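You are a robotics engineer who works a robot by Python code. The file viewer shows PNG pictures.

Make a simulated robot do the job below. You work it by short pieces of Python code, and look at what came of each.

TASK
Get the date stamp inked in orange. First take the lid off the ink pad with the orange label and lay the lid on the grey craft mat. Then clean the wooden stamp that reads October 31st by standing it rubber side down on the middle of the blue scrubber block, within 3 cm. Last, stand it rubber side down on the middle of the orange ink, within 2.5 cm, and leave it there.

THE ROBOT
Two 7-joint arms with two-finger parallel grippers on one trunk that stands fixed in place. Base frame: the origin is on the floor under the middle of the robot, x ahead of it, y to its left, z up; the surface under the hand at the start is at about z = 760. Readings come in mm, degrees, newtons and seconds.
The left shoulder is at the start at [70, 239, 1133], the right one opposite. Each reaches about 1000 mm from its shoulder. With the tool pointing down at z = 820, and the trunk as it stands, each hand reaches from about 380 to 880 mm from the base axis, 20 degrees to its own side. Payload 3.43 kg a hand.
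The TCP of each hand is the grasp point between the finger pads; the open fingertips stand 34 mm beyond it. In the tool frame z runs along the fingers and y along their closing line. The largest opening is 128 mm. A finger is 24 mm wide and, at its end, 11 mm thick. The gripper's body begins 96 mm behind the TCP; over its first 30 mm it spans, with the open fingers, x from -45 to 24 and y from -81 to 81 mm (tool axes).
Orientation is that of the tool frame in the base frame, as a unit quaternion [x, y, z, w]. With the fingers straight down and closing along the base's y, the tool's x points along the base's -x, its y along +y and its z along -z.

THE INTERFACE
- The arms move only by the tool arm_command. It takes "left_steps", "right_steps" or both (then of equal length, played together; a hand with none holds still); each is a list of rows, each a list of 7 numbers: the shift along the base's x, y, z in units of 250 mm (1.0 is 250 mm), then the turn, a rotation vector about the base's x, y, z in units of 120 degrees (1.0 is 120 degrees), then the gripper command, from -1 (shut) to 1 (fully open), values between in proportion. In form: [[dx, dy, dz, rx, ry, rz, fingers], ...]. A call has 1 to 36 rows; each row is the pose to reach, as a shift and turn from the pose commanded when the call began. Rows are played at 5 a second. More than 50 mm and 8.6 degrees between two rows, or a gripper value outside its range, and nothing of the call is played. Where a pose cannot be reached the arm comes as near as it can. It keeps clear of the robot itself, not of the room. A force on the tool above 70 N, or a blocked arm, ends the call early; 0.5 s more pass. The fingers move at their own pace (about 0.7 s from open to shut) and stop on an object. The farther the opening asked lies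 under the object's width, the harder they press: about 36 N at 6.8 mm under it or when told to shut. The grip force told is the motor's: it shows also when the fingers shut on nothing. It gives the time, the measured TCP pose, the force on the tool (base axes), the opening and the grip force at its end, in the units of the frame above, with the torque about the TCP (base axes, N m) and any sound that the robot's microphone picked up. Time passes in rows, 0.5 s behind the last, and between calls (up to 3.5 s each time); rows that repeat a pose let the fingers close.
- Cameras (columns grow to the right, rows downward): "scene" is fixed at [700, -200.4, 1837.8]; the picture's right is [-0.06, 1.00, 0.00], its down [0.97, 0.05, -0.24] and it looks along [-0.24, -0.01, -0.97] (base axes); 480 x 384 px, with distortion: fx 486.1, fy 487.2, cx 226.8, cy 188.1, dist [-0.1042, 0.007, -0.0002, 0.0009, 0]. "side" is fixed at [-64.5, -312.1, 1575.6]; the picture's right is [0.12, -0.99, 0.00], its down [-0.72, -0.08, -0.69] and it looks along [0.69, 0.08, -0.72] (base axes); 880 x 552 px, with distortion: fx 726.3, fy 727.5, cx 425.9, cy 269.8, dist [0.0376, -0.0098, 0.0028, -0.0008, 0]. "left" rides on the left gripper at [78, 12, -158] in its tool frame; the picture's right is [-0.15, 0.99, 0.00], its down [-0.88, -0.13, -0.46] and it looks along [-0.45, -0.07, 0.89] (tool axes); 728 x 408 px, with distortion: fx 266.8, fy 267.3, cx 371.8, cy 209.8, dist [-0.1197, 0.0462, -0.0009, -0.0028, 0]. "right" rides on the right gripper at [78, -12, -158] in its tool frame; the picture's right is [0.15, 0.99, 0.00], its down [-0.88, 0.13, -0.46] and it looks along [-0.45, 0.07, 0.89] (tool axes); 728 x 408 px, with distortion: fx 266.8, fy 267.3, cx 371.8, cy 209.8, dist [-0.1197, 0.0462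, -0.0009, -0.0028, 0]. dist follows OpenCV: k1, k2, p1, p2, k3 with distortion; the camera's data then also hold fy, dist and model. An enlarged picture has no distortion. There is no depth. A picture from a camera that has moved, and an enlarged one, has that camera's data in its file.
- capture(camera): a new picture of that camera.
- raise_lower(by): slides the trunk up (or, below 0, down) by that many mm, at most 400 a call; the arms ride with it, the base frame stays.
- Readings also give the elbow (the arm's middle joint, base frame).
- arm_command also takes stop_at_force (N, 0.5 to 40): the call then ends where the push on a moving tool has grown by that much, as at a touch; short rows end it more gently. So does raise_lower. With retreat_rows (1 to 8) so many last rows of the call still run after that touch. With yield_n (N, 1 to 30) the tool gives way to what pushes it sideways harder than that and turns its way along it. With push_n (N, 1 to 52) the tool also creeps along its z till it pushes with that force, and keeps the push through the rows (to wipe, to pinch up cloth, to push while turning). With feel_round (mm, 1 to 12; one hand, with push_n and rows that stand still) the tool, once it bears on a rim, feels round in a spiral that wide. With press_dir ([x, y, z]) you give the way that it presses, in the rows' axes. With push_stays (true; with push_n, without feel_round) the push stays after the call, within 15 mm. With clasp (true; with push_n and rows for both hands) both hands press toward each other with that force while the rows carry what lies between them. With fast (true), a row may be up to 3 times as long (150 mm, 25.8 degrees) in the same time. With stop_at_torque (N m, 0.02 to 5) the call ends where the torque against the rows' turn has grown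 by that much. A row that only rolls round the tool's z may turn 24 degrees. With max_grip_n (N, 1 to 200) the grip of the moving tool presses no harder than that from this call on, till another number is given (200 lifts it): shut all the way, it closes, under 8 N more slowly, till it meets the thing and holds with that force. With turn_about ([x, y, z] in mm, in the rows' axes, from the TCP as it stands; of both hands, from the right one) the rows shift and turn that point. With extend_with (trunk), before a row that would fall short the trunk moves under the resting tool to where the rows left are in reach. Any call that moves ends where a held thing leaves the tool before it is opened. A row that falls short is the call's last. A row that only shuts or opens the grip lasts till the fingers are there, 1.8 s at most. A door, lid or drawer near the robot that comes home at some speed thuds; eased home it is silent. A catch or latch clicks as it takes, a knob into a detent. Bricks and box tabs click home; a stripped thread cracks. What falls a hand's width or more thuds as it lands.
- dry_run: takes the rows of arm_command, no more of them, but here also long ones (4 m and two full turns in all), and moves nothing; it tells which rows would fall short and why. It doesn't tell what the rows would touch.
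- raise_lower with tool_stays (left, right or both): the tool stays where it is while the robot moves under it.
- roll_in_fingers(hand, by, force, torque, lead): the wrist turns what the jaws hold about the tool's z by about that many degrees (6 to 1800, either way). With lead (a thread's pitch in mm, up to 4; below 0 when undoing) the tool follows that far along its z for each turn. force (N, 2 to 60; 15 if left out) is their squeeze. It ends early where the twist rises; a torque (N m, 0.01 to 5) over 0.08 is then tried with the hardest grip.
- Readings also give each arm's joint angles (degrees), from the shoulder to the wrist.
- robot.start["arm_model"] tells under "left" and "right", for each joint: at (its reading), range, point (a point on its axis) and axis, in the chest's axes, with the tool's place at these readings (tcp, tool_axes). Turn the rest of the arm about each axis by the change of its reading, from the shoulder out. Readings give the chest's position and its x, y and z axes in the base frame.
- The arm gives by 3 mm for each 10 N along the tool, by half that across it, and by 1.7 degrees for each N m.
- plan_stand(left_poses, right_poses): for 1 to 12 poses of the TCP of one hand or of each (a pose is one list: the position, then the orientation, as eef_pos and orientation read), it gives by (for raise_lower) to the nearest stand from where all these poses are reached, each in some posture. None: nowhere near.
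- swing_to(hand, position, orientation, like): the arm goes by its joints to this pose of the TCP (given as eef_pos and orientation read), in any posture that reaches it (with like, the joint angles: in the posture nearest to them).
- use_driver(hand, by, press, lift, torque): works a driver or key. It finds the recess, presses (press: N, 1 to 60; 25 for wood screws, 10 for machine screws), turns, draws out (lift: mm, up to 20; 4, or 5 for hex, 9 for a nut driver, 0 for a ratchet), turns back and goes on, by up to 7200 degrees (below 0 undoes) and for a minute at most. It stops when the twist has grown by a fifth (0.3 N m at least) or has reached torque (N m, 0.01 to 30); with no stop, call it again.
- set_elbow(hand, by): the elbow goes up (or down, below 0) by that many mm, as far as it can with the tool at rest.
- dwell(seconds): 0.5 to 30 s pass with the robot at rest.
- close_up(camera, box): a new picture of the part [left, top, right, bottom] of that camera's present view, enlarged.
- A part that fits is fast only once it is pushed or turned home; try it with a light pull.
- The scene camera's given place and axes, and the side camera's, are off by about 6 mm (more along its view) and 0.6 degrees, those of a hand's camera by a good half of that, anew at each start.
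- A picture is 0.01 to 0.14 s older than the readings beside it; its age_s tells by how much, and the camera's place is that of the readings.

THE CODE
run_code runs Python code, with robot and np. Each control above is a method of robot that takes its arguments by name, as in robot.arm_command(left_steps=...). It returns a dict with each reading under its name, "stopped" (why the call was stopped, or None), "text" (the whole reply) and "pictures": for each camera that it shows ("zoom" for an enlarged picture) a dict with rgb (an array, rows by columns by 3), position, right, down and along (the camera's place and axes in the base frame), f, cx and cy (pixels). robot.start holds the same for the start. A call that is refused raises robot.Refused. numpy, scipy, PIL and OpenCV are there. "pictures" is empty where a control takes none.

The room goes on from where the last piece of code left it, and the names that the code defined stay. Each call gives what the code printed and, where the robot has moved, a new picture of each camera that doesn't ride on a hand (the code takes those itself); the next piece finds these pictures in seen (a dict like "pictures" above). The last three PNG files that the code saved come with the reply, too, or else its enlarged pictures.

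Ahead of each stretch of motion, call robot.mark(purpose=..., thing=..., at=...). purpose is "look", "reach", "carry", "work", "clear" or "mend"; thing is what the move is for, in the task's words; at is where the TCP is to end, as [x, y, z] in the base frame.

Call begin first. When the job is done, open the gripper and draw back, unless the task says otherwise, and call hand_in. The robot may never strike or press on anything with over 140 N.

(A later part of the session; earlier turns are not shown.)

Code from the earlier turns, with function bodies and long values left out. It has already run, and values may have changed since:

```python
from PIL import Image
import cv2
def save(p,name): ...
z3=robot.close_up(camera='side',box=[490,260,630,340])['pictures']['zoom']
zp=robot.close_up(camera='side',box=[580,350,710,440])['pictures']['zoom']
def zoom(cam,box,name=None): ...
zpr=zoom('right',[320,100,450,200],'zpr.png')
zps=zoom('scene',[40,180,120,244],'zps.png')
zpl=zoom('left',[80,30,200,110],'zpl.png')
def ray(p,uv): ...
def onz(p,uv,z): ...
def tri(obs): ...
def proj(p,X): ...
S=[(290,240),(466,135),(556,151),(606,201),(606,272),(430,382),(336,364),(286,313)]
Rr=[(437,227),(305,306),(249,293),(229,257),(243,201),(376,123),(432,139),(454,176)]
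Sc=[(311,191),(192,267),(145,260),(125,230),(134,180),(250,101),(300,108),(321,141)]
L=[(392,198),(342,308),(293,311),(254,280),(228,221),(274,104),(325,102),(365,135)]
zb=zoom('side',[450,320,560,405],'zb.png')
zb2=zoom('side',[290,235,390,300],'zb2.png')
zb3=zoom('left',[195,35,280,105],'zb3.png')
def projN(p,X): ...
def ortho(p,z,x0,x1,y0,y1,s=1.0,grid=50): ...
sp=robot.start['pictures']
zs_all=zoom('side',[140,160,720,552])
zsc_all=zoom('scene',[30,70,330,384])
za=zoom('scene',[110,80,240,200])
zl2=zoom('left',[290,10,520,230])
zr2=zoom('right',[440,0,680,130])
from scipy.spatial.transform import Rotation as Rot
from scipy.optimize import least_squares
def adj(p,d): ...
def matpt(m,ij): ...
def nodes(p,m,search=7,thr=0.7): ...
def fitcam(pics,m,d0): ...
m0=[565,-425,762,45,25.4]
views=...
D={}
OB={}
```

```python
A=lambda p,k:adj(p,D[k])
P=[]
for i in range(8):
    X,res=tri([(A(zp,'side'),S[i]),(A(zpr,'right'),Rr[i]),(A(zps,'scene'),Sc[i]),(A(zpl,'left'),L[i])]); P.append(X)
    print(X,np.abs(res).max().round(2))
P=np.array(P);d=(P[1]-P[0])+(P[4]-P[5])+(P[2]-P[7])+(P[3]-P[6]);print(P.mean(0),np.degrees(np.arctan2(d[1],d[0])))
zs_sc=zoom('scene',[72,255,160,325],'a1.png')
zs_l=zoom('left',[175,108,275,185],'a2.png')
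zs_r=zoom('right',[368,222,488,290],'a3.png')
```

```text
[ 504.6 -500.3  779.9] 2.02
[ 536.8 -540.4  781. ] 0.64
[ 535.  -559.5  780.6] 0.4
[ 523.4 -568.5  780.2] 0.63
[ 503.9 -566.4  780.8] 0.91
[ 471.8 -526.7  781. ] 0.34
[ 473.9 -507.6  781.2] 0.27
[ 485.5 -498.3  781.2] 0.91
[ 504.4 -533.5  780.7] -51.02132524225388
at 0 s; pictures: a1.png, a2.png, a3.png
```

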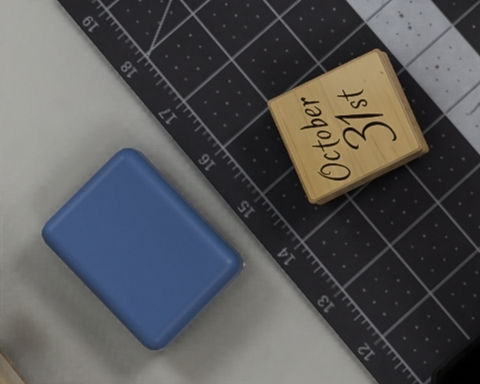

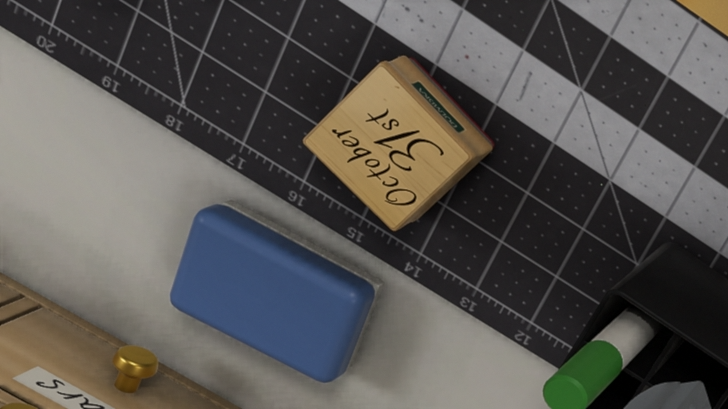

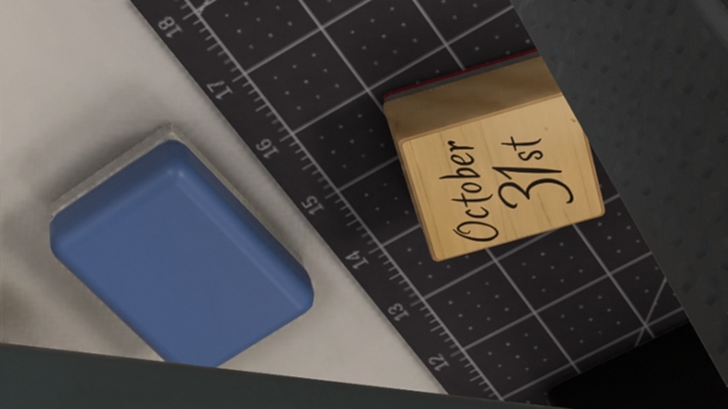

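```python
s3=A(z3,'side');a1=A(zs_sc,'scene');a2=A(zs_l,'left');a3=A(zs_r,'right')
# stamp top corners: TL, TR, BR, BL in the text's frame
C=[]
for o in ([(s3,(338,168)),(a1,(311,203)),(a2,(394,231)),(a3,(435,262))],
          [(s3,(431,301)),(a1,(267,101)),(a2,(303,140)),(a3,(399,139))],
          [(s3,(241,359)),(a1,(379,48)),(a2,(381,64))],
          [(s3,(153,223)),(a1,(423,150)),(a2,(472,158)),(a3,(604,214))]):
    X,res=tri(o);C.append(X);print('stamp',X,np.abs(res).max().round(2))
C=np.array(C);print(C.mean(0),[np.linalg.norm(C[i]-C[(i+1)%4]).round(1) for i in range(4)])
d=C[0]-C[1]+C[3]-C[2];print(np.degrees(np.arctan2(d[1],d[0])));d=C[0]-C[3]+C[1]-C[2];print(np.degrees(np.arctan2(d[1],d[0])))
print('rubber',onz(s3,(234,424),762),onz(s3,(412,367),762),onz(s3,(149,300),762))
# scrubber
print('felt corner',tri([(s3,(659,330)),(a3,(172,122))]))
print('felt',onz(s3,(444,177),760),onz(s3,(659,330),760),onz(s3,(780,231),760),onz(a3,(50,203),760))
for z in (772,776,780):
    print(z,'scene',[onz(a1,u,z) for u in ((128,146),(246,264),(156,352),(39,234))])
    print(z,'side',[onz(s3,u,z) for u in ((578,24),(799,174))],'left',[onz(a2,u,z) for u in ((167,303),(337,386))])
sd=A(sp['side'],'side');sc=A(sp['scene'],'scene');lf=A(sp['left'],'left');rt=A(sp['right'],'right')
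print('green pen',tri([(sd,(483,202)),(sc,(167,317)),(lf,(263,182))]))
print('purple pen',tri([(sd,(485,185)),(sc,(166,339))]))
print('chest corner',tri([(sd,(571,157)),(sc,(99,374))]))
print('knob stamp',tri([(sd,(607,422)),(sc,(102,173)),(rt,(447,100))]))
print('jar',tri([(A(zpr,'right'),(519,388)),(A(zps,'scene'),(393,315)),(A(zpl,'left'),(536,320))]))
print('bottle',tri([(sd,(809,395)),(rt,(222,95))]))
print('black lid',tri([(A(zb2,'side'),(374,123)),(A(views['left'][1],'left'),(492,166))]))
print('black ink',tri([(A(zb,'side'),(622,329)),(A(zb3,'left'),(201,189))]),tri([(A(zb,'side'),(395,86)),(A(zb3,'left'),(402,353))]))
im=np.hstack([ortho(A(zpr,'right'),780.7,430,580,-610,-460,3,25),ortho(A(zp,'side'),780.7,430,580,-610,-460,3,25)])
im2=np.hstack([ortho(A(zps,'scene'),780.7,430,580,-610,-460,3,25),ortho(A(zpl,'left'),780.7,430,580,-610,-460,3,25)])
Image.fromarray(np.vstack([im,im2])).save('o1.png')
im=np.vstack([np.hstack([ortho(p,778,640,760,-530,-410,3.5,20) for p in pp]) for pp in ((s3,a1),(a2,a3))])
Image.fromarray(im).save('o2.png')
```

```text
stamp [ 676.1 -400.1  785.7] 0.59
stamp [ 636.9 -421.3  785.7] 0.6
stamp [ 614.2 -378.8  786.5] 0.62
stamp [ 653.1 -357.8  785.9] 0.64
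[ 645.1 -389.5  786. ] [np.float64(44.5), np.float64(48.2), np.float64(44.3), np.float64(48.2)]
28.379183814542646
-61.67844873349857
rubber [ 615.3 -380.2  762. ] [ 637.3 -420.7  762. ] [ 650.6 -359.6  762. ]
felt corner (array([ 655.7, -477.9,  762.2]), [array([-0.2, -0.1, -0.2]), array([0.2, 0.1, 0.2])])
felt [ 700.1 -429.1  760. ] [ 657.3 -478.5  760. ] [ 692.1 -508.5  760. ] [ 691.5 -507.7  760. ]
772 scene [array([ 656.7, -478.8,  772. ]), array([ 700.9, -426.4,  772. ]), array([ 736.5, -458.7,  772. ]), array([ 693. , -510.6,  772. ])]
772 side [array([ 744. , -460.5,  772. ]), array([ 699.9, -511.2,  772. ])] left [array([ 693.7, -515.4,  772. ]), array([ 739.7, -459.7,  772. ])]
776 scene [array([ 656.9, -477.7,  776. ]), array([ 700.9, -425.5,  776. ]), array([ 736.4, -457.7,  776. ]), array([ 693.1, -509.4,  776. ])]
776 side [array([ 740. , -459.8,  776. ]), array([ 696.1, -510.2,  776. ])] left [array([ 692.9, -512.3,  776. ]), array([ 738.5, -457. ,  776. ])]
780 scene [array([ 657. , -476.7,  780. ]), array([ 700.9, -424.6,  780. ]), array([ 736.3, -456.7,  780. ]), array([ 693.1, -508.3,  780. ])]
780 side [array([ 736., -459.,  780.]), array([ 692.3, -509.2,  780. ])] left [array([ 692.1, -509.1,  780. ]), array([ 737.4, -454.2,  780. ])]
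green pen (array([ 720.3, -301.3,  892.3]), [array([ 1. , -0.8,  1.2]), array([-0.6, -1.7,  0.2]), array([-0.5,  2.5, -1.4])])
purple pen (array([ 760.1, -302.4,  892.6]), [array([ 0. , -0.2,  0. ]), array([-0. ,  0.2, -0. ])])
chest corner (array([ 830. , -424. ,  900.7]), [array([ 0.1, -2.8,  0.7]), array([-0.1,  2.8, -0.7])])
knob stamp (array([ 425.1, -472.6,  823.1]), [array([ 0.2,  1. , -0.1]), array([ 1.4, -1.4, -0. ]), array([-1.7,  0.4,  0.1])])
jar (array([ 552.5, -461.2,  790.2]), [array([-0.4,  0.2, -0.1]), array([ 0.4,  0. , -0.1]), array([ 0. , -0.2,  0.2])])
bottle (array([ 445.3, -682.5,  889.8]), [array([ 0. ,  1.1, -0.6]), array([-0. , -1.1,  0.6])])
black lid (array([717.4, -75.1, 775.5]), [array([-0.2,  0.4, -0. ]), array([ 0.2, -0.4,  0. ])])
black ink (array([ 522. , -388.1,  777. ]), [array([ 0.2, -0.3,  0.1]), array([-0.2,  0.3, -0.1])]) (array([ 580.6, -338.9,  777.4]), [array([-0.1,  0.1, -0.1]), array([ 0.1, -0.1,  0.1])])
at 0 s; pictures: o1.png, o2.png
```

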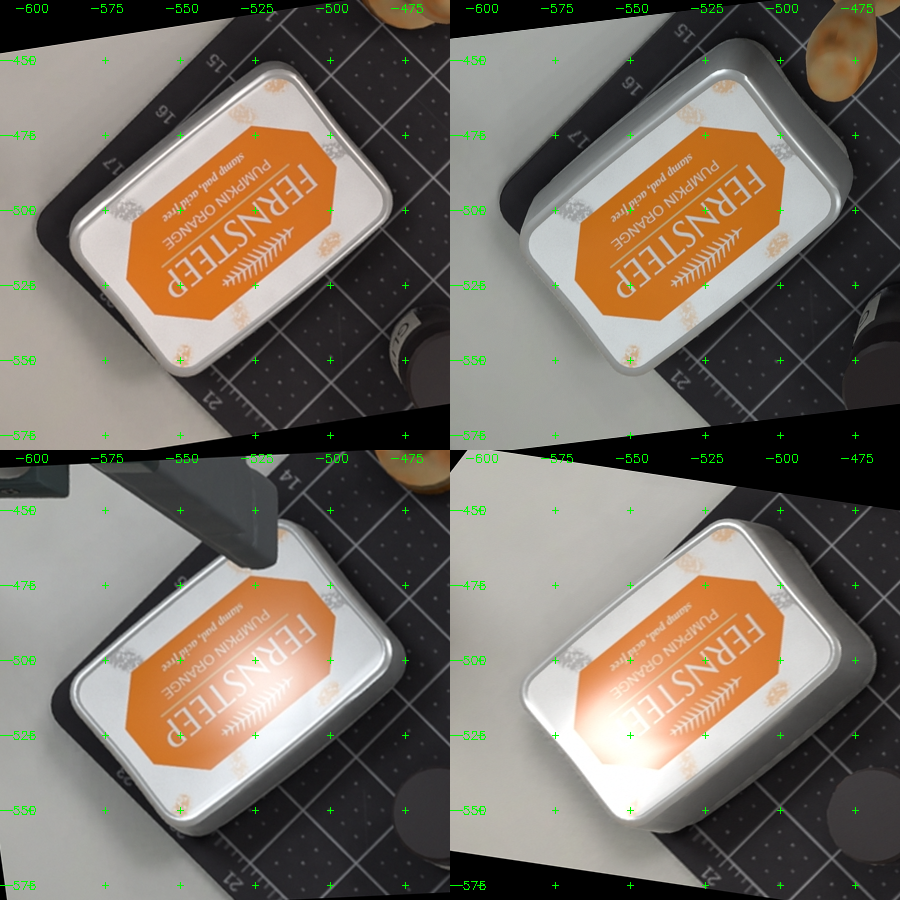

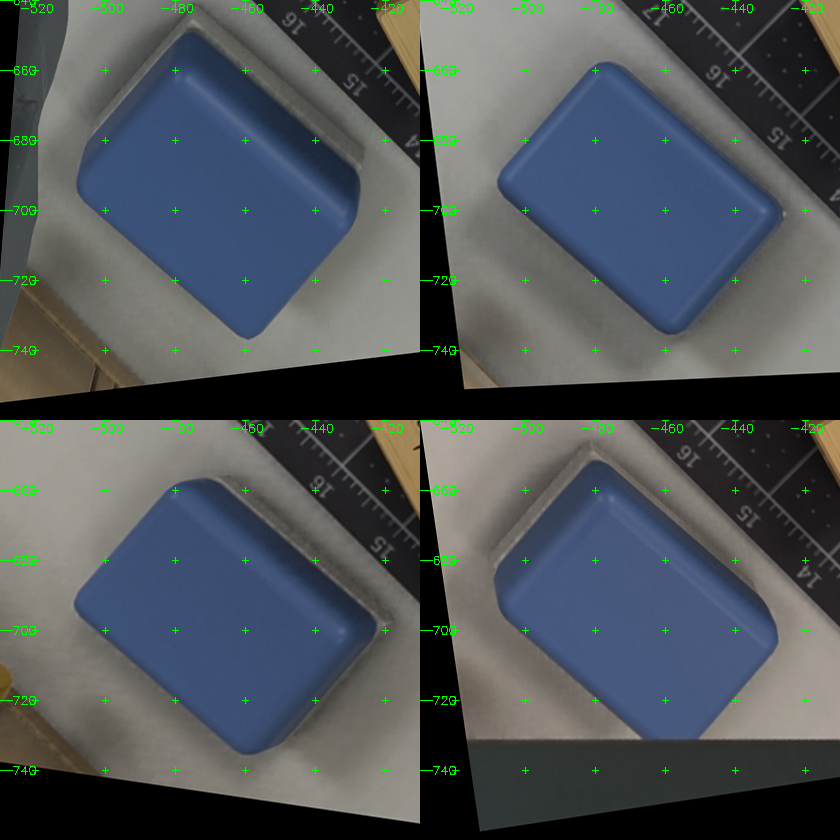

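```python
f1=zoom('side',[600,280,680,335]);f2=zoom('scene',[58,168,100,202]);f3=zoom('left',[10,15,80,70]);f4=zoom('right',[435,172,515,232]);f5=zoom('right',[235,148,315,208]);f6=zoom('side',[725,290,805,345])
def tool_pts(pos,quat,pts): return np.array(pos)+Rot.from_quat(quat).apply(np.array(pts,float))
def draw_f(p,pos,quat,gap):
    im=np.ascontiguousarray(p['rgb']).astype(np.uint8).copy()
    im=(255*(im/255.)**0.7).astype(np.uint8)
    for s in (1,-1):
        pts=tool_pts(pos,quat,[[12,s*gap/2,34],[-12,s*gap/2,34],[-12,s*(gap/2+11),34],[12,s*(gap/2+11),34]])
        uv=projN(p,pts); cv2.polylines(im,[np.round(uv).astype(np.int32)],True,(255,0,0),1)
    return im
st=robot.start
ims=[cv2.resize(draw_f(A(f,k),st['right_eef_pos'],st['right_orientation'],128),None,fx=400/f['rgb'].shape[0],fy=400/f['rgb'].shape[0]) for f,k in ((f1,'side'),(f6,'side'),(f2,'scene'),(f3,'left'),(f4,'right'),(f5,'right'))]
for i in range(3): Image.fromarray(np.hstack(ims[2*i:2*i+2])).save(f'o{i+1}.png')
```

```text
at 0 s; pictures: o1.png, o2.png, o3.png
```

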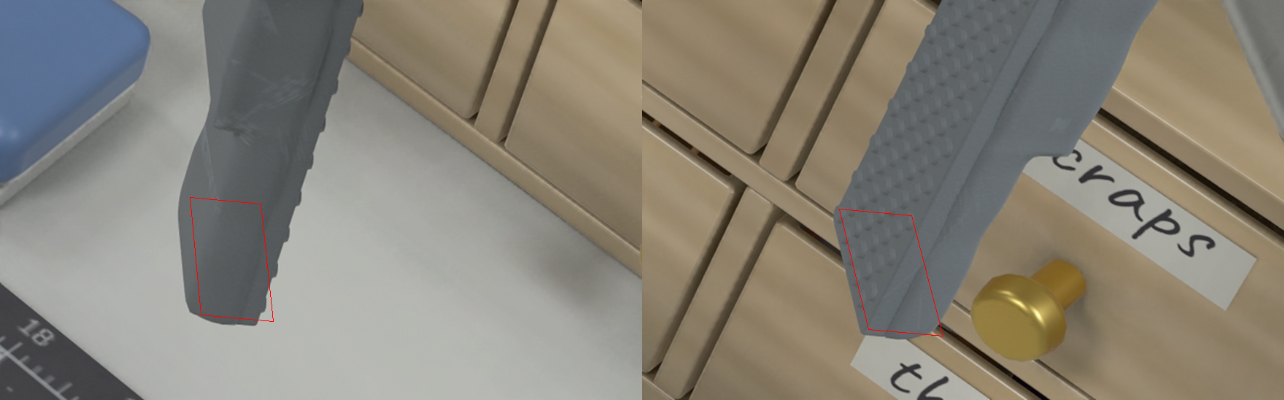

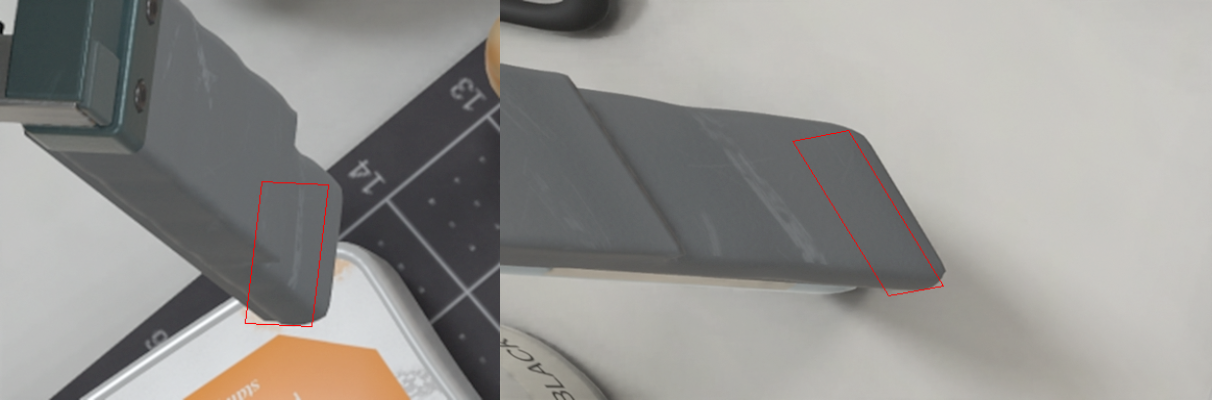

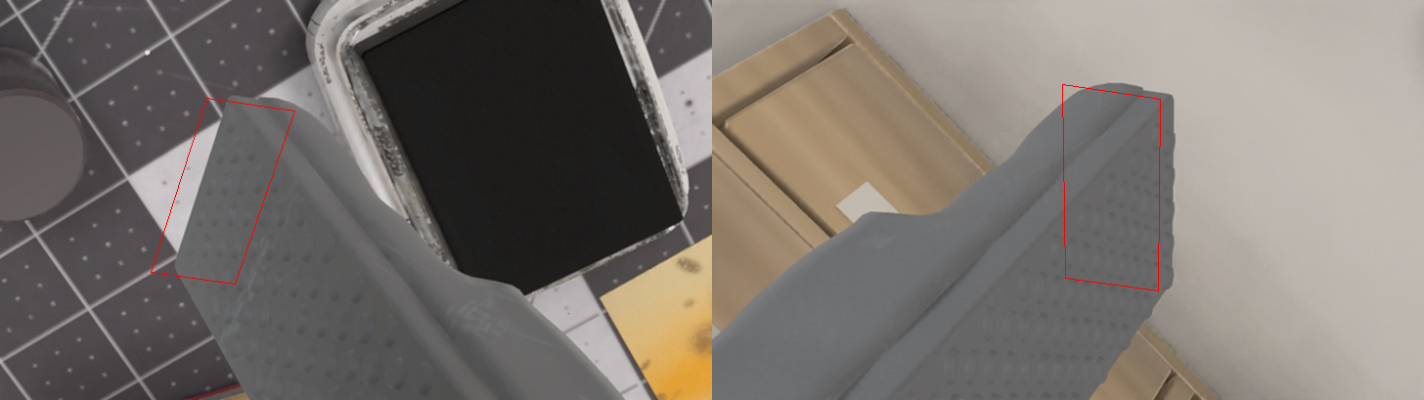

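```python
OFF=np.array([0.7,-2.0,0])
LID=np.array([505.1,-535.5]);STAMP=np.array([645.8,-391.5]);SCR=np.array([697.4,-469.5]);SPOT=np.array([552.,-22.])
R0=Rot.from_quat([0,1,0,0])
def ori(head): return Rot.from_euler('z',head-90,degrees=True)*R0   # head: heading of the closing line
cmd={'p':np.array(st['right_eef_pos'],float),'R':Rot.from_quat(st['right_orientation']),'g':1.0}
G=lambda mm:float(np.clip(mm/64-1,-1,1))
def row(p,R,g): return [*((np.array(p)-cmd['p'])/250),*(np.degrees((R*cmd['R'].inv()).as_rotvec())/120),g]
def curve(pts,r=35):
    pts=[np.array(p,float) for p in pts];out=[pts[0]]
    for a,b,c in zip(pts,pts[1:],pts[2:]):
        la,lc=np.linalg.norm(a-b),np.linalg.norm(c-b)
        p=b+(a-b)/la*min(r,la/2);q=b+(c-b)/lc*min(r,lc/2)
        out+=[(1-t)**2*p+2*t*(1-t)*b+t*t*q for t in np.linspace(0,1,15)]
    out=np.array(out+[pts[-1]]);s=np.r_[0,np.cumsum(np.linalg.norm(np.diff(out,axis=0),axis=1))]
    return out,s
def plan(way,head,n,g=None,turn=(0,1),grip=(0,1),r=35):
    c,s=curve([cmd['p']]+way,r);R1=ori(head);rv=(R1*cmd['R'].inv()).as_rotvec();g=cmd['g'] if g is None else g
    ease=lambda t:0.5-0.5*np.cos(np.pi*np.clip(t,0,1));out=[]
    for t in np.arange(1,n+1)/n:
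        p=np.array([np.interp(ease(t)*s[-1],s,c[:,k]) for k in range(3)])
        out.append((p,Rot.from_rotvec(rv*ease((t-turn[0])/(turn[1]-turn[0])))*cmd['R'],cmd['g']+(g-cmd['g'])*float(np.clip((t-grip[0])/(grip[1]-grip[0]),0,1))))
    return out
def show(r):
    print({k:r[k] for k in r if k.startswith('right') or k in('stopped','time_s','chest position')})
    print([l for l in r['text'].splitlines() if not l.startswith(('left_','right_','chest','time_s','trunk'))])
def play(poses,**kw):
    r=robot.arm_command(right_steps=[[float(x) for x in row(*q)] for q in poses],**kw)
    if r['stopped']: cmd.update(p=np.array(r['right_eef_pos'],float),R=Rot.from_quat(r['right_orientation']),g=poses[-1][2])
    else: cmd.update(p=np.array(poses[-1][0]),R=poses[-1][1],g=poses[-1][2])
    show(r);return r
route=[([*LID,850],39),([*LID,804.5],39),([*LID,865],39),([530,-280,865],39),([*SPOT,850],39),([*SPOT,799],39),([*SPOT,850],39),([560,-200,860],34),([*STAMP,860],28.3),([*STAMP,803],28.3),([*STAMP,850],28.3),([*SCR,850],45),([*SCR,822],45),([*SCR,860],45),([*LID,860],39),([*LID,818],39),([*LID,950],39)]
d=robot.dry_run(right_steps=[[float(x) for x in row(p,ori(h),0.5)] for p,h in route]);print(d['text'])
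```

```text
every row is in reach
at 0 s; pictures: scene, side
```

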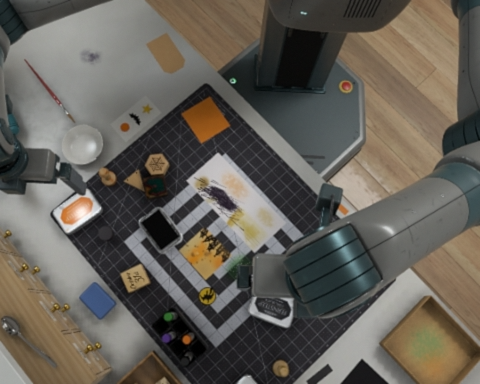

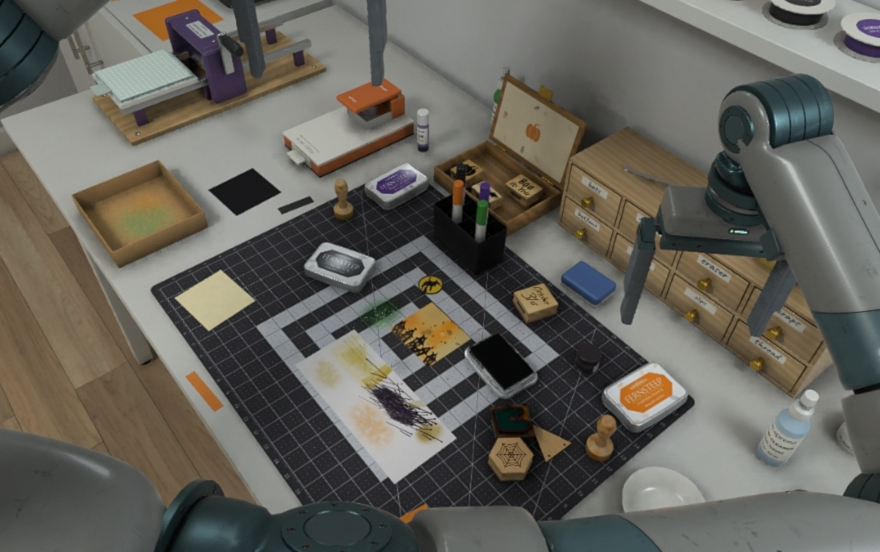

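```python
robot.mark(purpose='reach',thing='lid of the ink pad with the orange label',at=[505.1,-535.5,804.5])
r=play(plan([[*LID,860],[*LID,804.5]],39,15,g=G(92),turn=(0,0.7),grip=(0,0.5)))
def look(cam,X,half,name=None):
    p=robot.capture(camera=cam)['pictures'][cam];u,v=proj(p,X);H,W=p['rgb'].shape[:2]
    h=half*p['f']/np.linalg.norm(np.array(X)-p['position'])
    return zoom(cam,[int(max(0,u-h*W/H)),int(max(0,v-h)),int(min(W,u+h*W/H)),int(min(H,v+h))],name)
c1=look('side',[*LID,780],55,'a1.png');c2=look('right',[*LID,780],60,'a2.png');c3=look('left',[*LID,780],70,'a3.png')
```

```text
{'stopped': None, 'time_s': 4.3, 'right_eef_pos': [503.1, -534.5, 805.6], 'right_orientation': [0.428, 0.904, 0.0, 0.0], 'right_ft_force': [0.6, 0.0, -0.7], 'right_torque': [-0.02, -0.01, 0.0], 'right_finger_gap': 91.2, 'right_grasp_force': 0.1, 'right_joint angles': [41.5, 73.9, -44.2, 104.1, 77.8, -91.3, 75.6], 'right_elbow': [182.2, -643.0, 1044.3], "right joints allow a turn about the tool's z of": [100.0, -240.0], 'chest position': [4.6, -3.1, 1132.9]}
["right joints allow a turn about the tool's z of: [100.0, -240.0]"]
at 4 s; pictures: scene, side, a1.png, a2.png, a3.png
```

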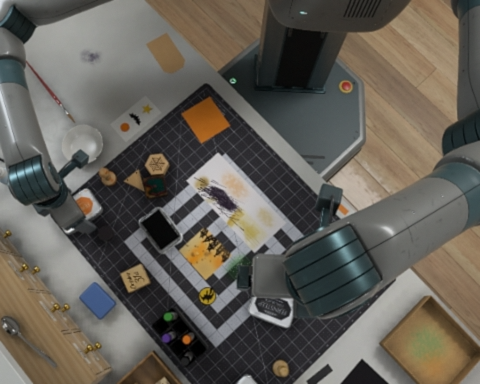

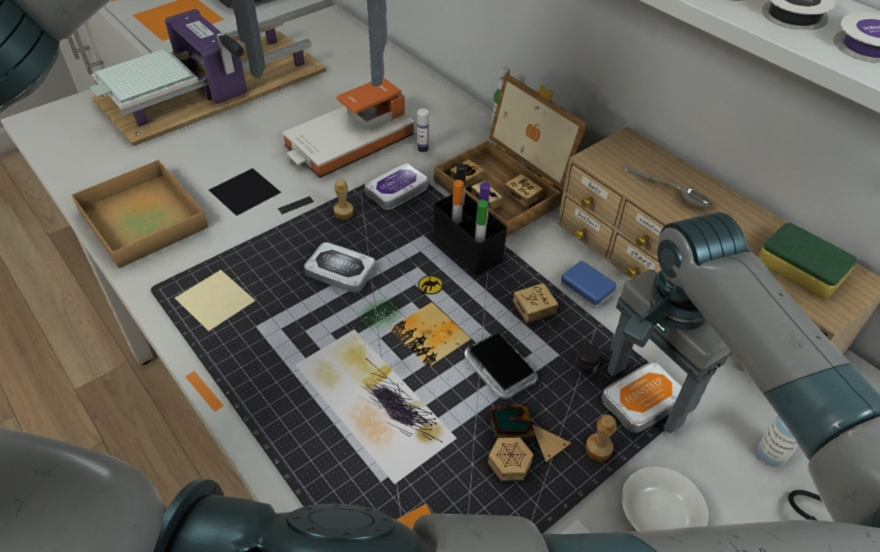

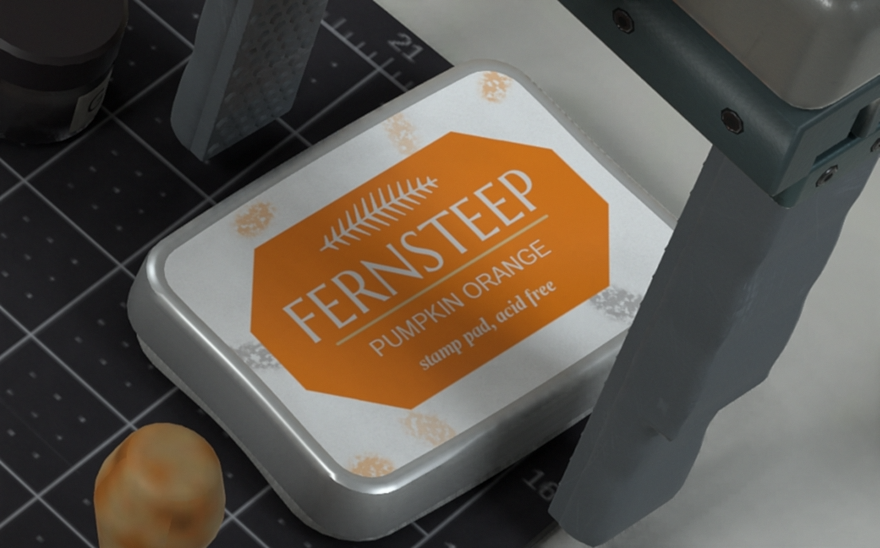

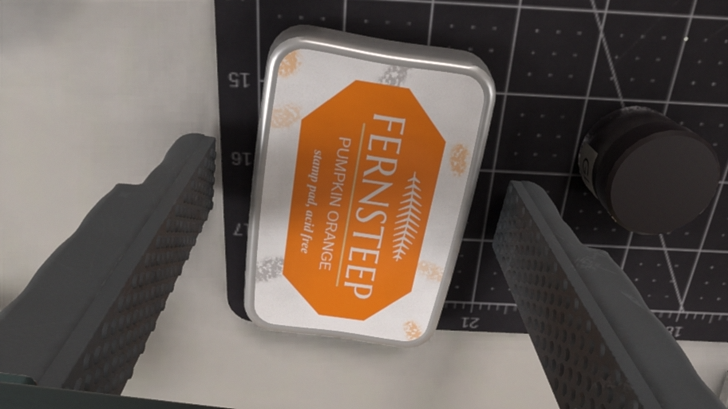

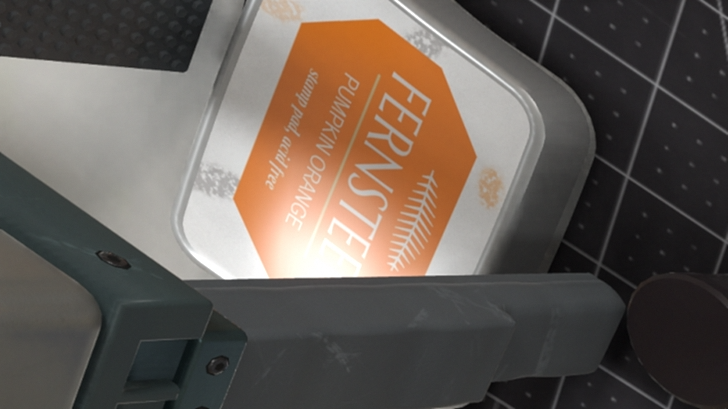

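```python
pos=np.array(r['right_eef_pos'])-OFF
Image.fromarray(draw_f(A(c1,'side'),pos,r['right_orientation'],91.2)).save('o1.png')
Image.fromarray(draw_f(A(c3,'left'),pos,r['right_orientation'],91.2)).save('o2.png')
```

```text
at 4 s; pictures: o1.png, o2.png
```

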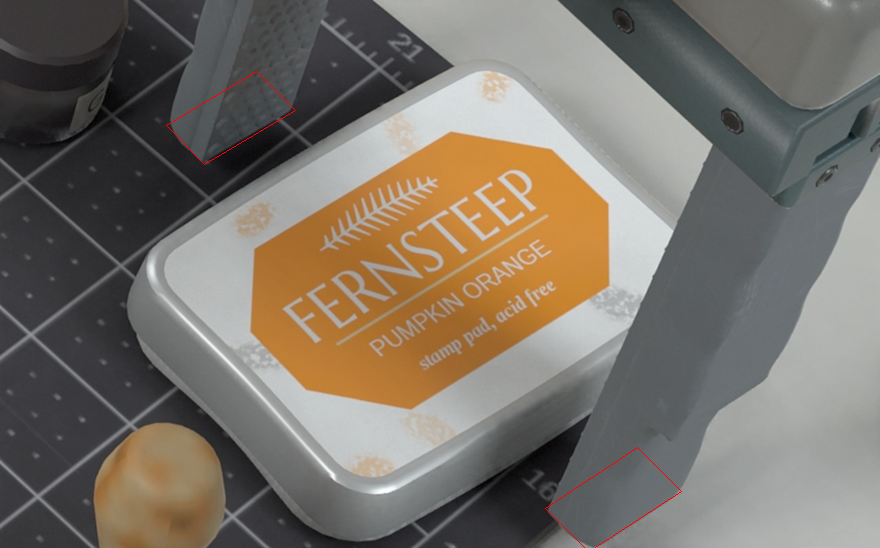

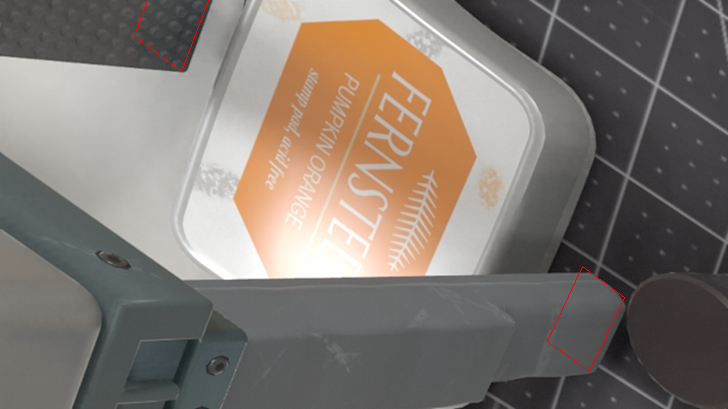

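```python
robot.mark(purpose='reach',thing='lid of the ink pad with the orange label',at=[505.1,-535.5,804.5])
r=play([(cmd['p']+[0.7,0.3,-0.7],cmd['R'],-1.0)],max_grip_n=14)
r_lidgrip=r
if 64<r['right_finger_gap']<75 and r['right_grasp_force']>8:
    robot.mark(purpose='carry',thing='lid of the ink pad with the orange label',at=[505.8,-535.2,840])
    r=play(plan([[*cmd['p'][:2],840]],39,6))
c1=look('side',[*LID,790],65,'a1.png');c3=look('left',[*LID,790],70,'a3.png')
```

```text
{'stopped': None, 'time_s': 6.4, 'right_eef_pos': [502.9, -533.2, 804.1], 'right_orientation': [0.431, 0.903, 0.0, 0.0], 'right_ft_force': [-0.3, 1.4, -0.1], 'right_torque': [0.0, -0.02, 0.02], 'right_finger_gap': 65.6, 'right_grasp_force': 13.2, 'right_joint angles': [41.3, 73.9, -44.1, 104.1, 77.7, -91.1, 75.9], 'right_elbow': [179.4, -647.7, 1043.2], "right joints allow a turn about the tool's z of": [100.0, -240.0], 'chest position': [4.5, -3.1, 1132.9]}
["right joints allow a turn about the tool's z of: [100.0, -240.0]"]
{'stopped': 'stopped in row 6 (right hand): the held thing left the tool; the commanded pose is now the measured one', 'time_s': 8.2, 'right_eef_pos': [503.9, -534.6, 841.0], 'right_orientation': [0.429, 0.903, 0.001, -0.001], 'right_ft_force': [0.5, -0.4, -0.5], 'right_torque': [-0.02, 0.0, 0.02], 'right_finger_gap': 56.8, 'right_grasp_force': 0.1, 'right_joint angles': [44.6, 74.3, -42.5, 105.0, 80.0, -95.8, 76.3], 'right_elbow': [183.4, -645.4, 1049.8], "right joints allow a turn about the tool's z of": [90.0, -240.0], 'chest position': [4.6, -3.1, 1132.9]}
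["right joints allow a turn about the tool's z of: [90.0, -240.0]", 'stopped in row 6 (right hand): the held thing left the tool; the commanded pose is now the measured one']
at 9 s; pictures: scene, side, a1.png, a3.png
```

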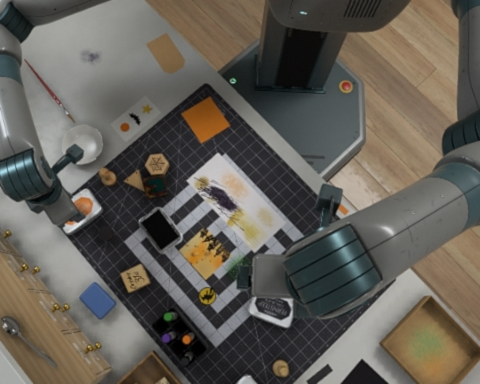

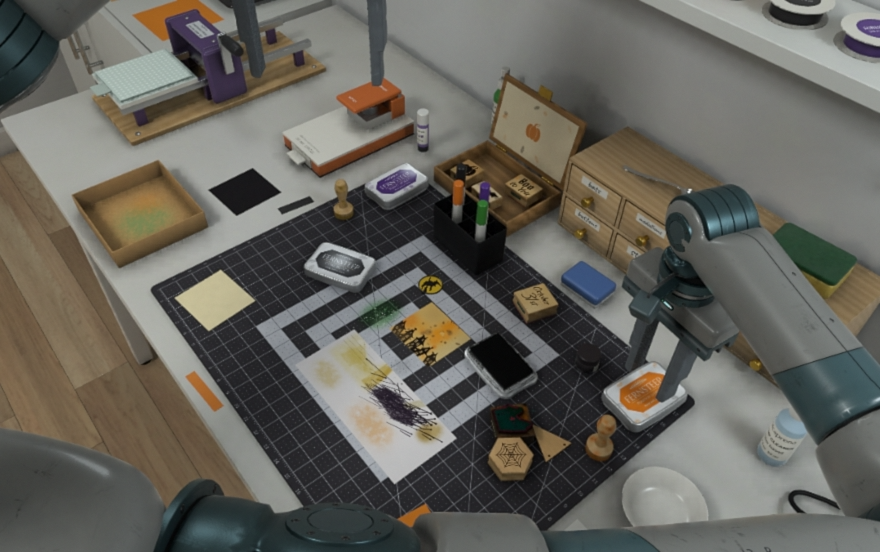

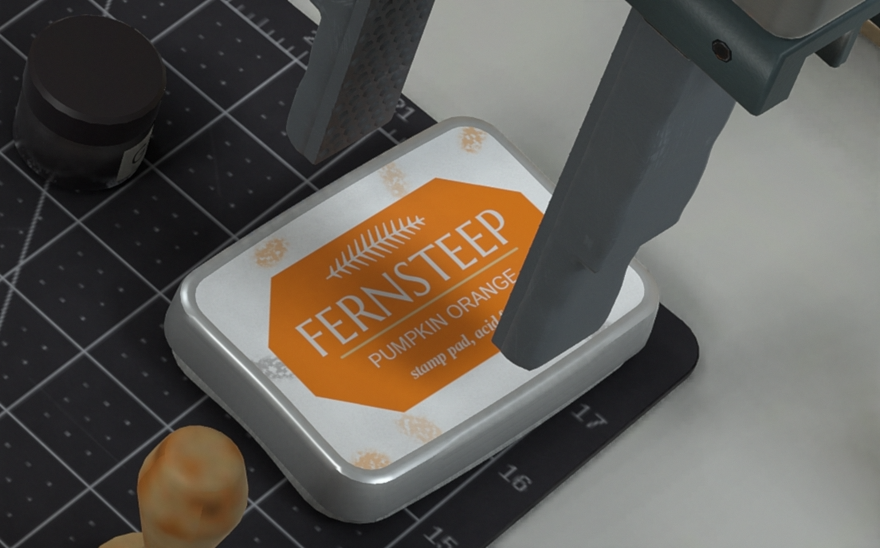

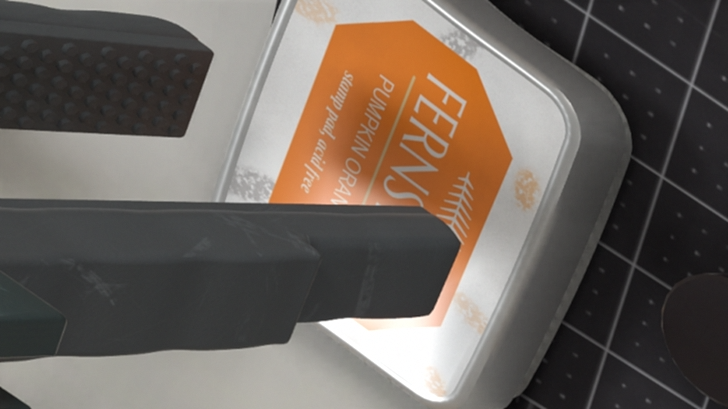

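```python
print(r_lidgrip['text']);print(r['text'])
def ortho_h(p,c,z,head,half,s=6):
    a=np.radians(head);u=np.array([np.cos(a),np.sin(a),0]);v=np.array([np.sin(a),-np.cos(a),0])
    t=np.arange(-half,half,1/s);V,U=np.meshgrid(t,t,indexing='ij')
    X=np.array([c[0],c[1],z])+U[...,None]*u+V[...,None]*v
    uv=projN(p,X).astype(np.float32)
    im=cv2.remap(np.ascontiguousarray(p['rgb']).astype(np.uint8),uv[...,0],uv[...,1],cv2.INTER_CUBIC)
    for k in range(-half+half%5,half,5):
        q=int((k+half)*s);cv2.drawMarker(im,(q,half*s),(0,255,0),0,9 if k%10==0 else 4,1);cv2.drawMarker(im,(half*s,q),(0,255,0),0,9 if k%10==0 else 4,1)
    return im
bl=zoom('left',[340,100,420,162],'a1.png')
Image.fromarray(np.hstack([ortho_h(A(zp,'side'),LID-OFF[:2],780.7,39,60,5),ortho_h(A(c1,'side'),LID-OFF[:2],780.7,39,60,5)])).save('o1.png')
Image.fromarray(np.hstack([ortho_h(A(zp,'side'),LID-OFF[:2],767.2,39,60,5),ortho_h(A(zpr,'right'),LID-OFF[:2],767.2,39,60,5)])).save('o2.png')
```

```text
time_s: 6.4
left_eef_pos: [658.1, -103.8, 1152.9]
left_orientation: [-0.001, 1.0, 0.001, -0.001]
left_ft_force: [0.8, 0.3, -0.2]
left_torque: [0.01, -0.03, 0.03]
left_finger_gap: 128.1
left_grasp_force: 0.0
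left_joint angles: [104.2, -8.5, -66.2, 49.1, 86.6, -115.4, 59.8]
left_elbow: [472.9, 147.6, 1246.9]
right_eef_pos: [502.9, -533.2, 804.1]
right_orientation: [0.431, 0.903, 0.0, 0.0]
right_ft_force: [-0.3, 1.4, -0.1]
right_torque: [0.0, -0.02, 0.02]
right_finger_gap: 65.6
right_grasp_force: 13.2
right_joint angles: [41.3, 73.9, -44.1, 104.1, 77.7, -91.1, 75.9]
right_elbow: [179.4, -647.7, 1043.2]
right joints allow a turn about the tool's z of: [100.0, -240.0]
trunk travel left (down, up): [-613.0, 327.0]
chest position: [4.5, -3.1, 1132.9]
chest axes: [[1.0, 0.0, -0.0038], [0.0, 1.0, 0.0026], [0.0038, -0.0026, 1.0]]
time_s: 8.2
left_eef_pos: [658.2, -103.9, 1152.8]
left_orientation: [-0.001, 1.0, 0.001, -0.001]
left_ft_force: [-0.2, -0.5, 0.7]
left_torque: [-0.04, 0.04, 0.01]
left_finger_gap: 128.1
left_grasp_force: 0.0
left_joint angles: [104.2, -8.5, -66.2, 49.0, 86.6, -115.4, 59.8]
left_elbow: [472.9, 147.6, 1246.9]
right_eef_pos: [503.9, -534.6, 841.0]
right_orientation: [0.429, 0.903, 0.001, -0.001]
right_ft_force: [0.5, -0.4, -0.5]
right_torque: [-0.02, 0.0, 0.02]
right_finger_gap: 56.8
right_grasp_force: 0.1
right_joint angles: [44.6, 74.3, -42.5, 105.0, 80.0, -95.8, 76.3]
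right_elbow: [183.4, -645.4, 1049.8]
right joints allow a turn about the tool's z of: [90.0, -240.0]
trunk travel left (down, up): [-613.0, 327.0]
chest position: [4.6, -3.1, 1132.9]
chest axes: [[1.0, 0.0, -0.0039], [0.0, 1.0, 0.0026], [0.0039, -0.0026, 1.0]]
stopped in row 6 (right hand): the held thing left the tool; the commanded pose is now the measured one
at 11 s; pictures: a1.png, o1.png, o2.png
```

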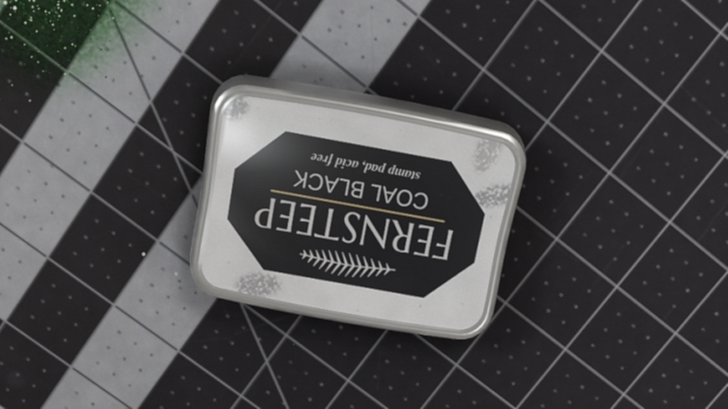

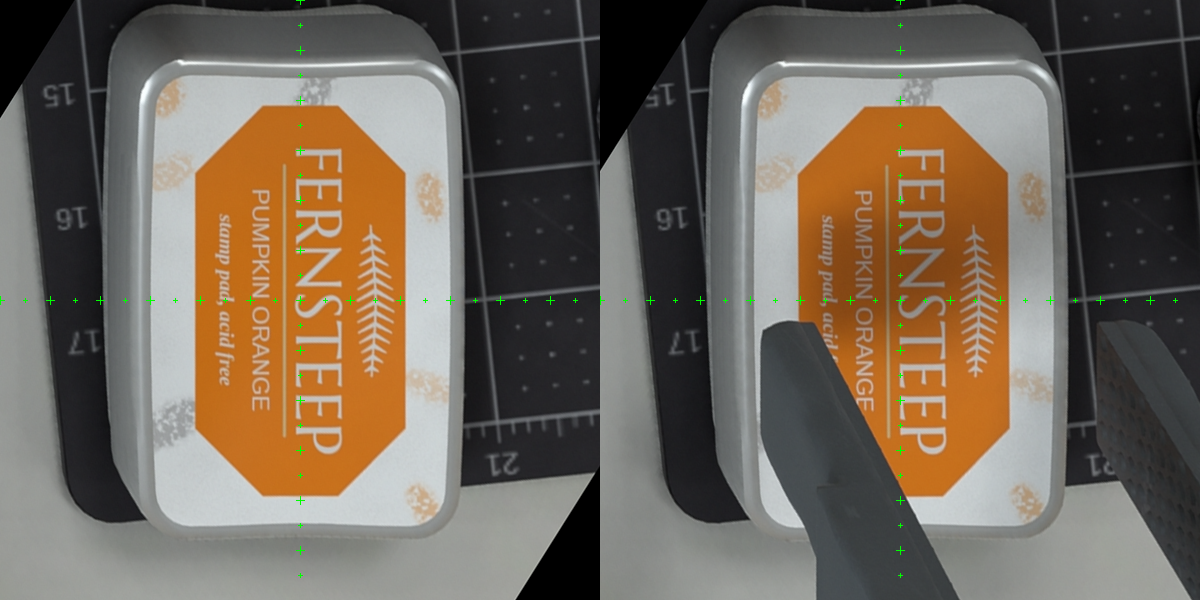

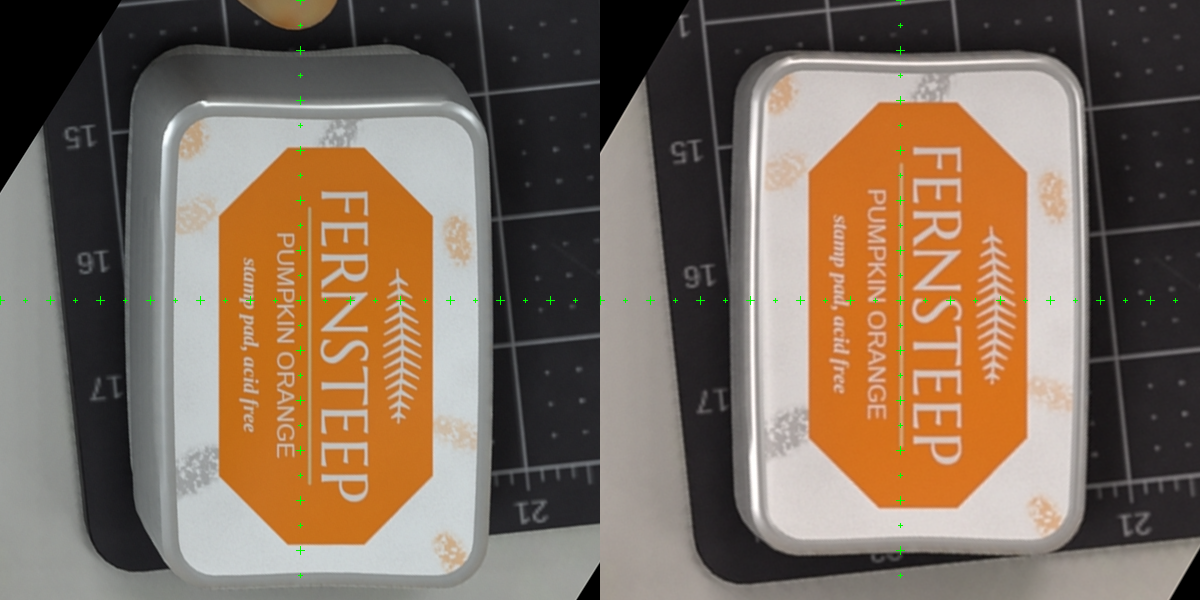

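```python
def gam(im,g=0.65): return (255*(np.asarray(im)/255.)**g).astype(np.uint8)
bs=zoom('scene',[125,200,197,258]);bs_=A(bs,'scene')
bk=np.mean([onz(A(zb,'side'),u,777.2) for u in ((622,329),(395,86),(214,183),(437,438))],0);print(bk)
Image.fromarray(gam(np.hstack([ortho_h(p,bk,766,-50,60,4) for p in (bs_,A(zb,'side'),A(zb3,'left'))]))).save('o1.png')
c2=look('right',[*LID,775],60);Image.fromarray(gam(c2['rgb'])).save('o2.png')
pv=zoom('side',[355,155,440,215]);Image.fromarray(gam(pv['rgb'])).save('o3.png')
```

```text
[ 535.8 -345.2  777.2]
at 11 s; pictures: o1.png, o2.png, o3.png
```

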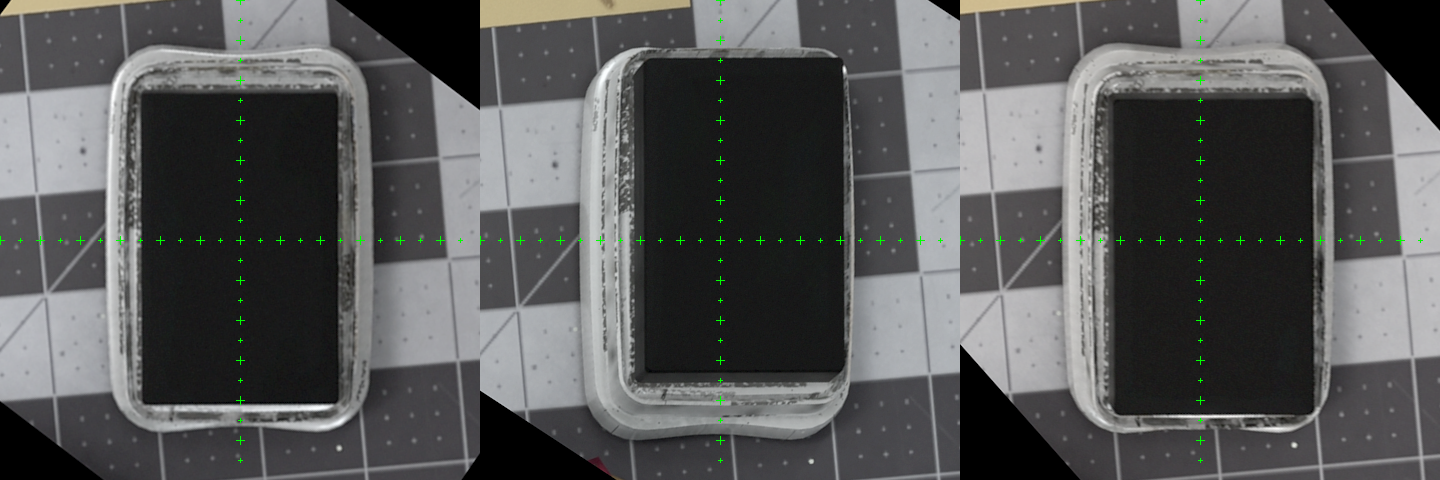

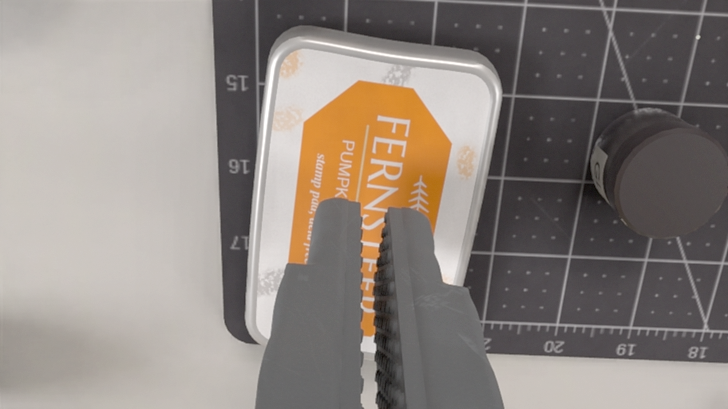

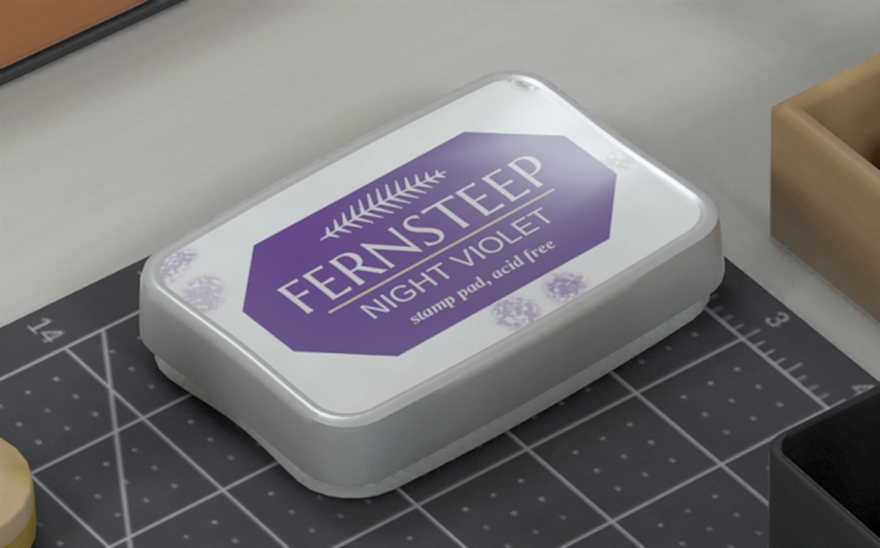

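```python
u39=np.array([np.cos(np.radians(39)),np.sin(np.radians(39)),0]);pos=np.array(r['right_eef_pos'])-OFF
print('gap side zoom',2*(onz(A(c1,'side'),(314,164),807)-pos)@u39)
print('gap left zoom',2*(onz(A(c3,'left'),(213,53),807)-pos)@u39)
print('gap seen',2*(onz(A(seen['side'],'side'),(631,375),807)-pos)@u39)
# violet pad side profile
pvA=A(pv,'side');Q=np.array([onz(pvA,u,780.7) for u in ((254,245),(465,131),(565,135),(615,178),(611,237),(400,356),(293,352),(242,305))]);c=Q.mean(0);d=Q[1]-Q[0]+Q[4]-Q[5];d/=np.linalg.norm(d);n=np.array([d[1],-d[0],0]);print(c,d,n)
def wall(p,uv,w):
    o,e=ray(p,uv);X=o+e*(w-(o-c)@n)/(e@n);return ((X-c)@d).round(1),X[2].round(1)
t=np.arange(-55,55,1/8);zz=np.arange(790,755,-1/8)
ims=[]
for w in (33.3,34.5):
    X=c*[1,1,0]+w*n+t[None,:,None]*d+zz[:,None,None]*np.array([0,0,1.]);uv=projN(pvA,X).astype(np.float32)
    im=cv2.remap(np.clip(pv['rgb']*2.0,0,255).astype(np.uint8),uv[...,0],uv[...,1],cv2.INTER_CUBIC)
    for z in range(760,790,5): cv2.putText(im,'- %d'%z,(440,(790-z)*8+4),0,0.4,(255,0,0),1)
    ims.append(im)
Image.fromarray(np.vstack(ims)).save('o1.png')
ft=look('side',[504,-534.6,820],28);Image.fromarray(gam(ft['rgb'])).save('o2.png')
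```

```text
gap side zoom 57.1607328702785
gap left zoom -43.36971659603861
gap seen 38.60025022733954
[ 886.8 -151.5  780.7] [ 0.7 -0.7  0. ] [-0.7 -0.7  0. ]
at 11 s; pictures: o1.png, o2.png
```

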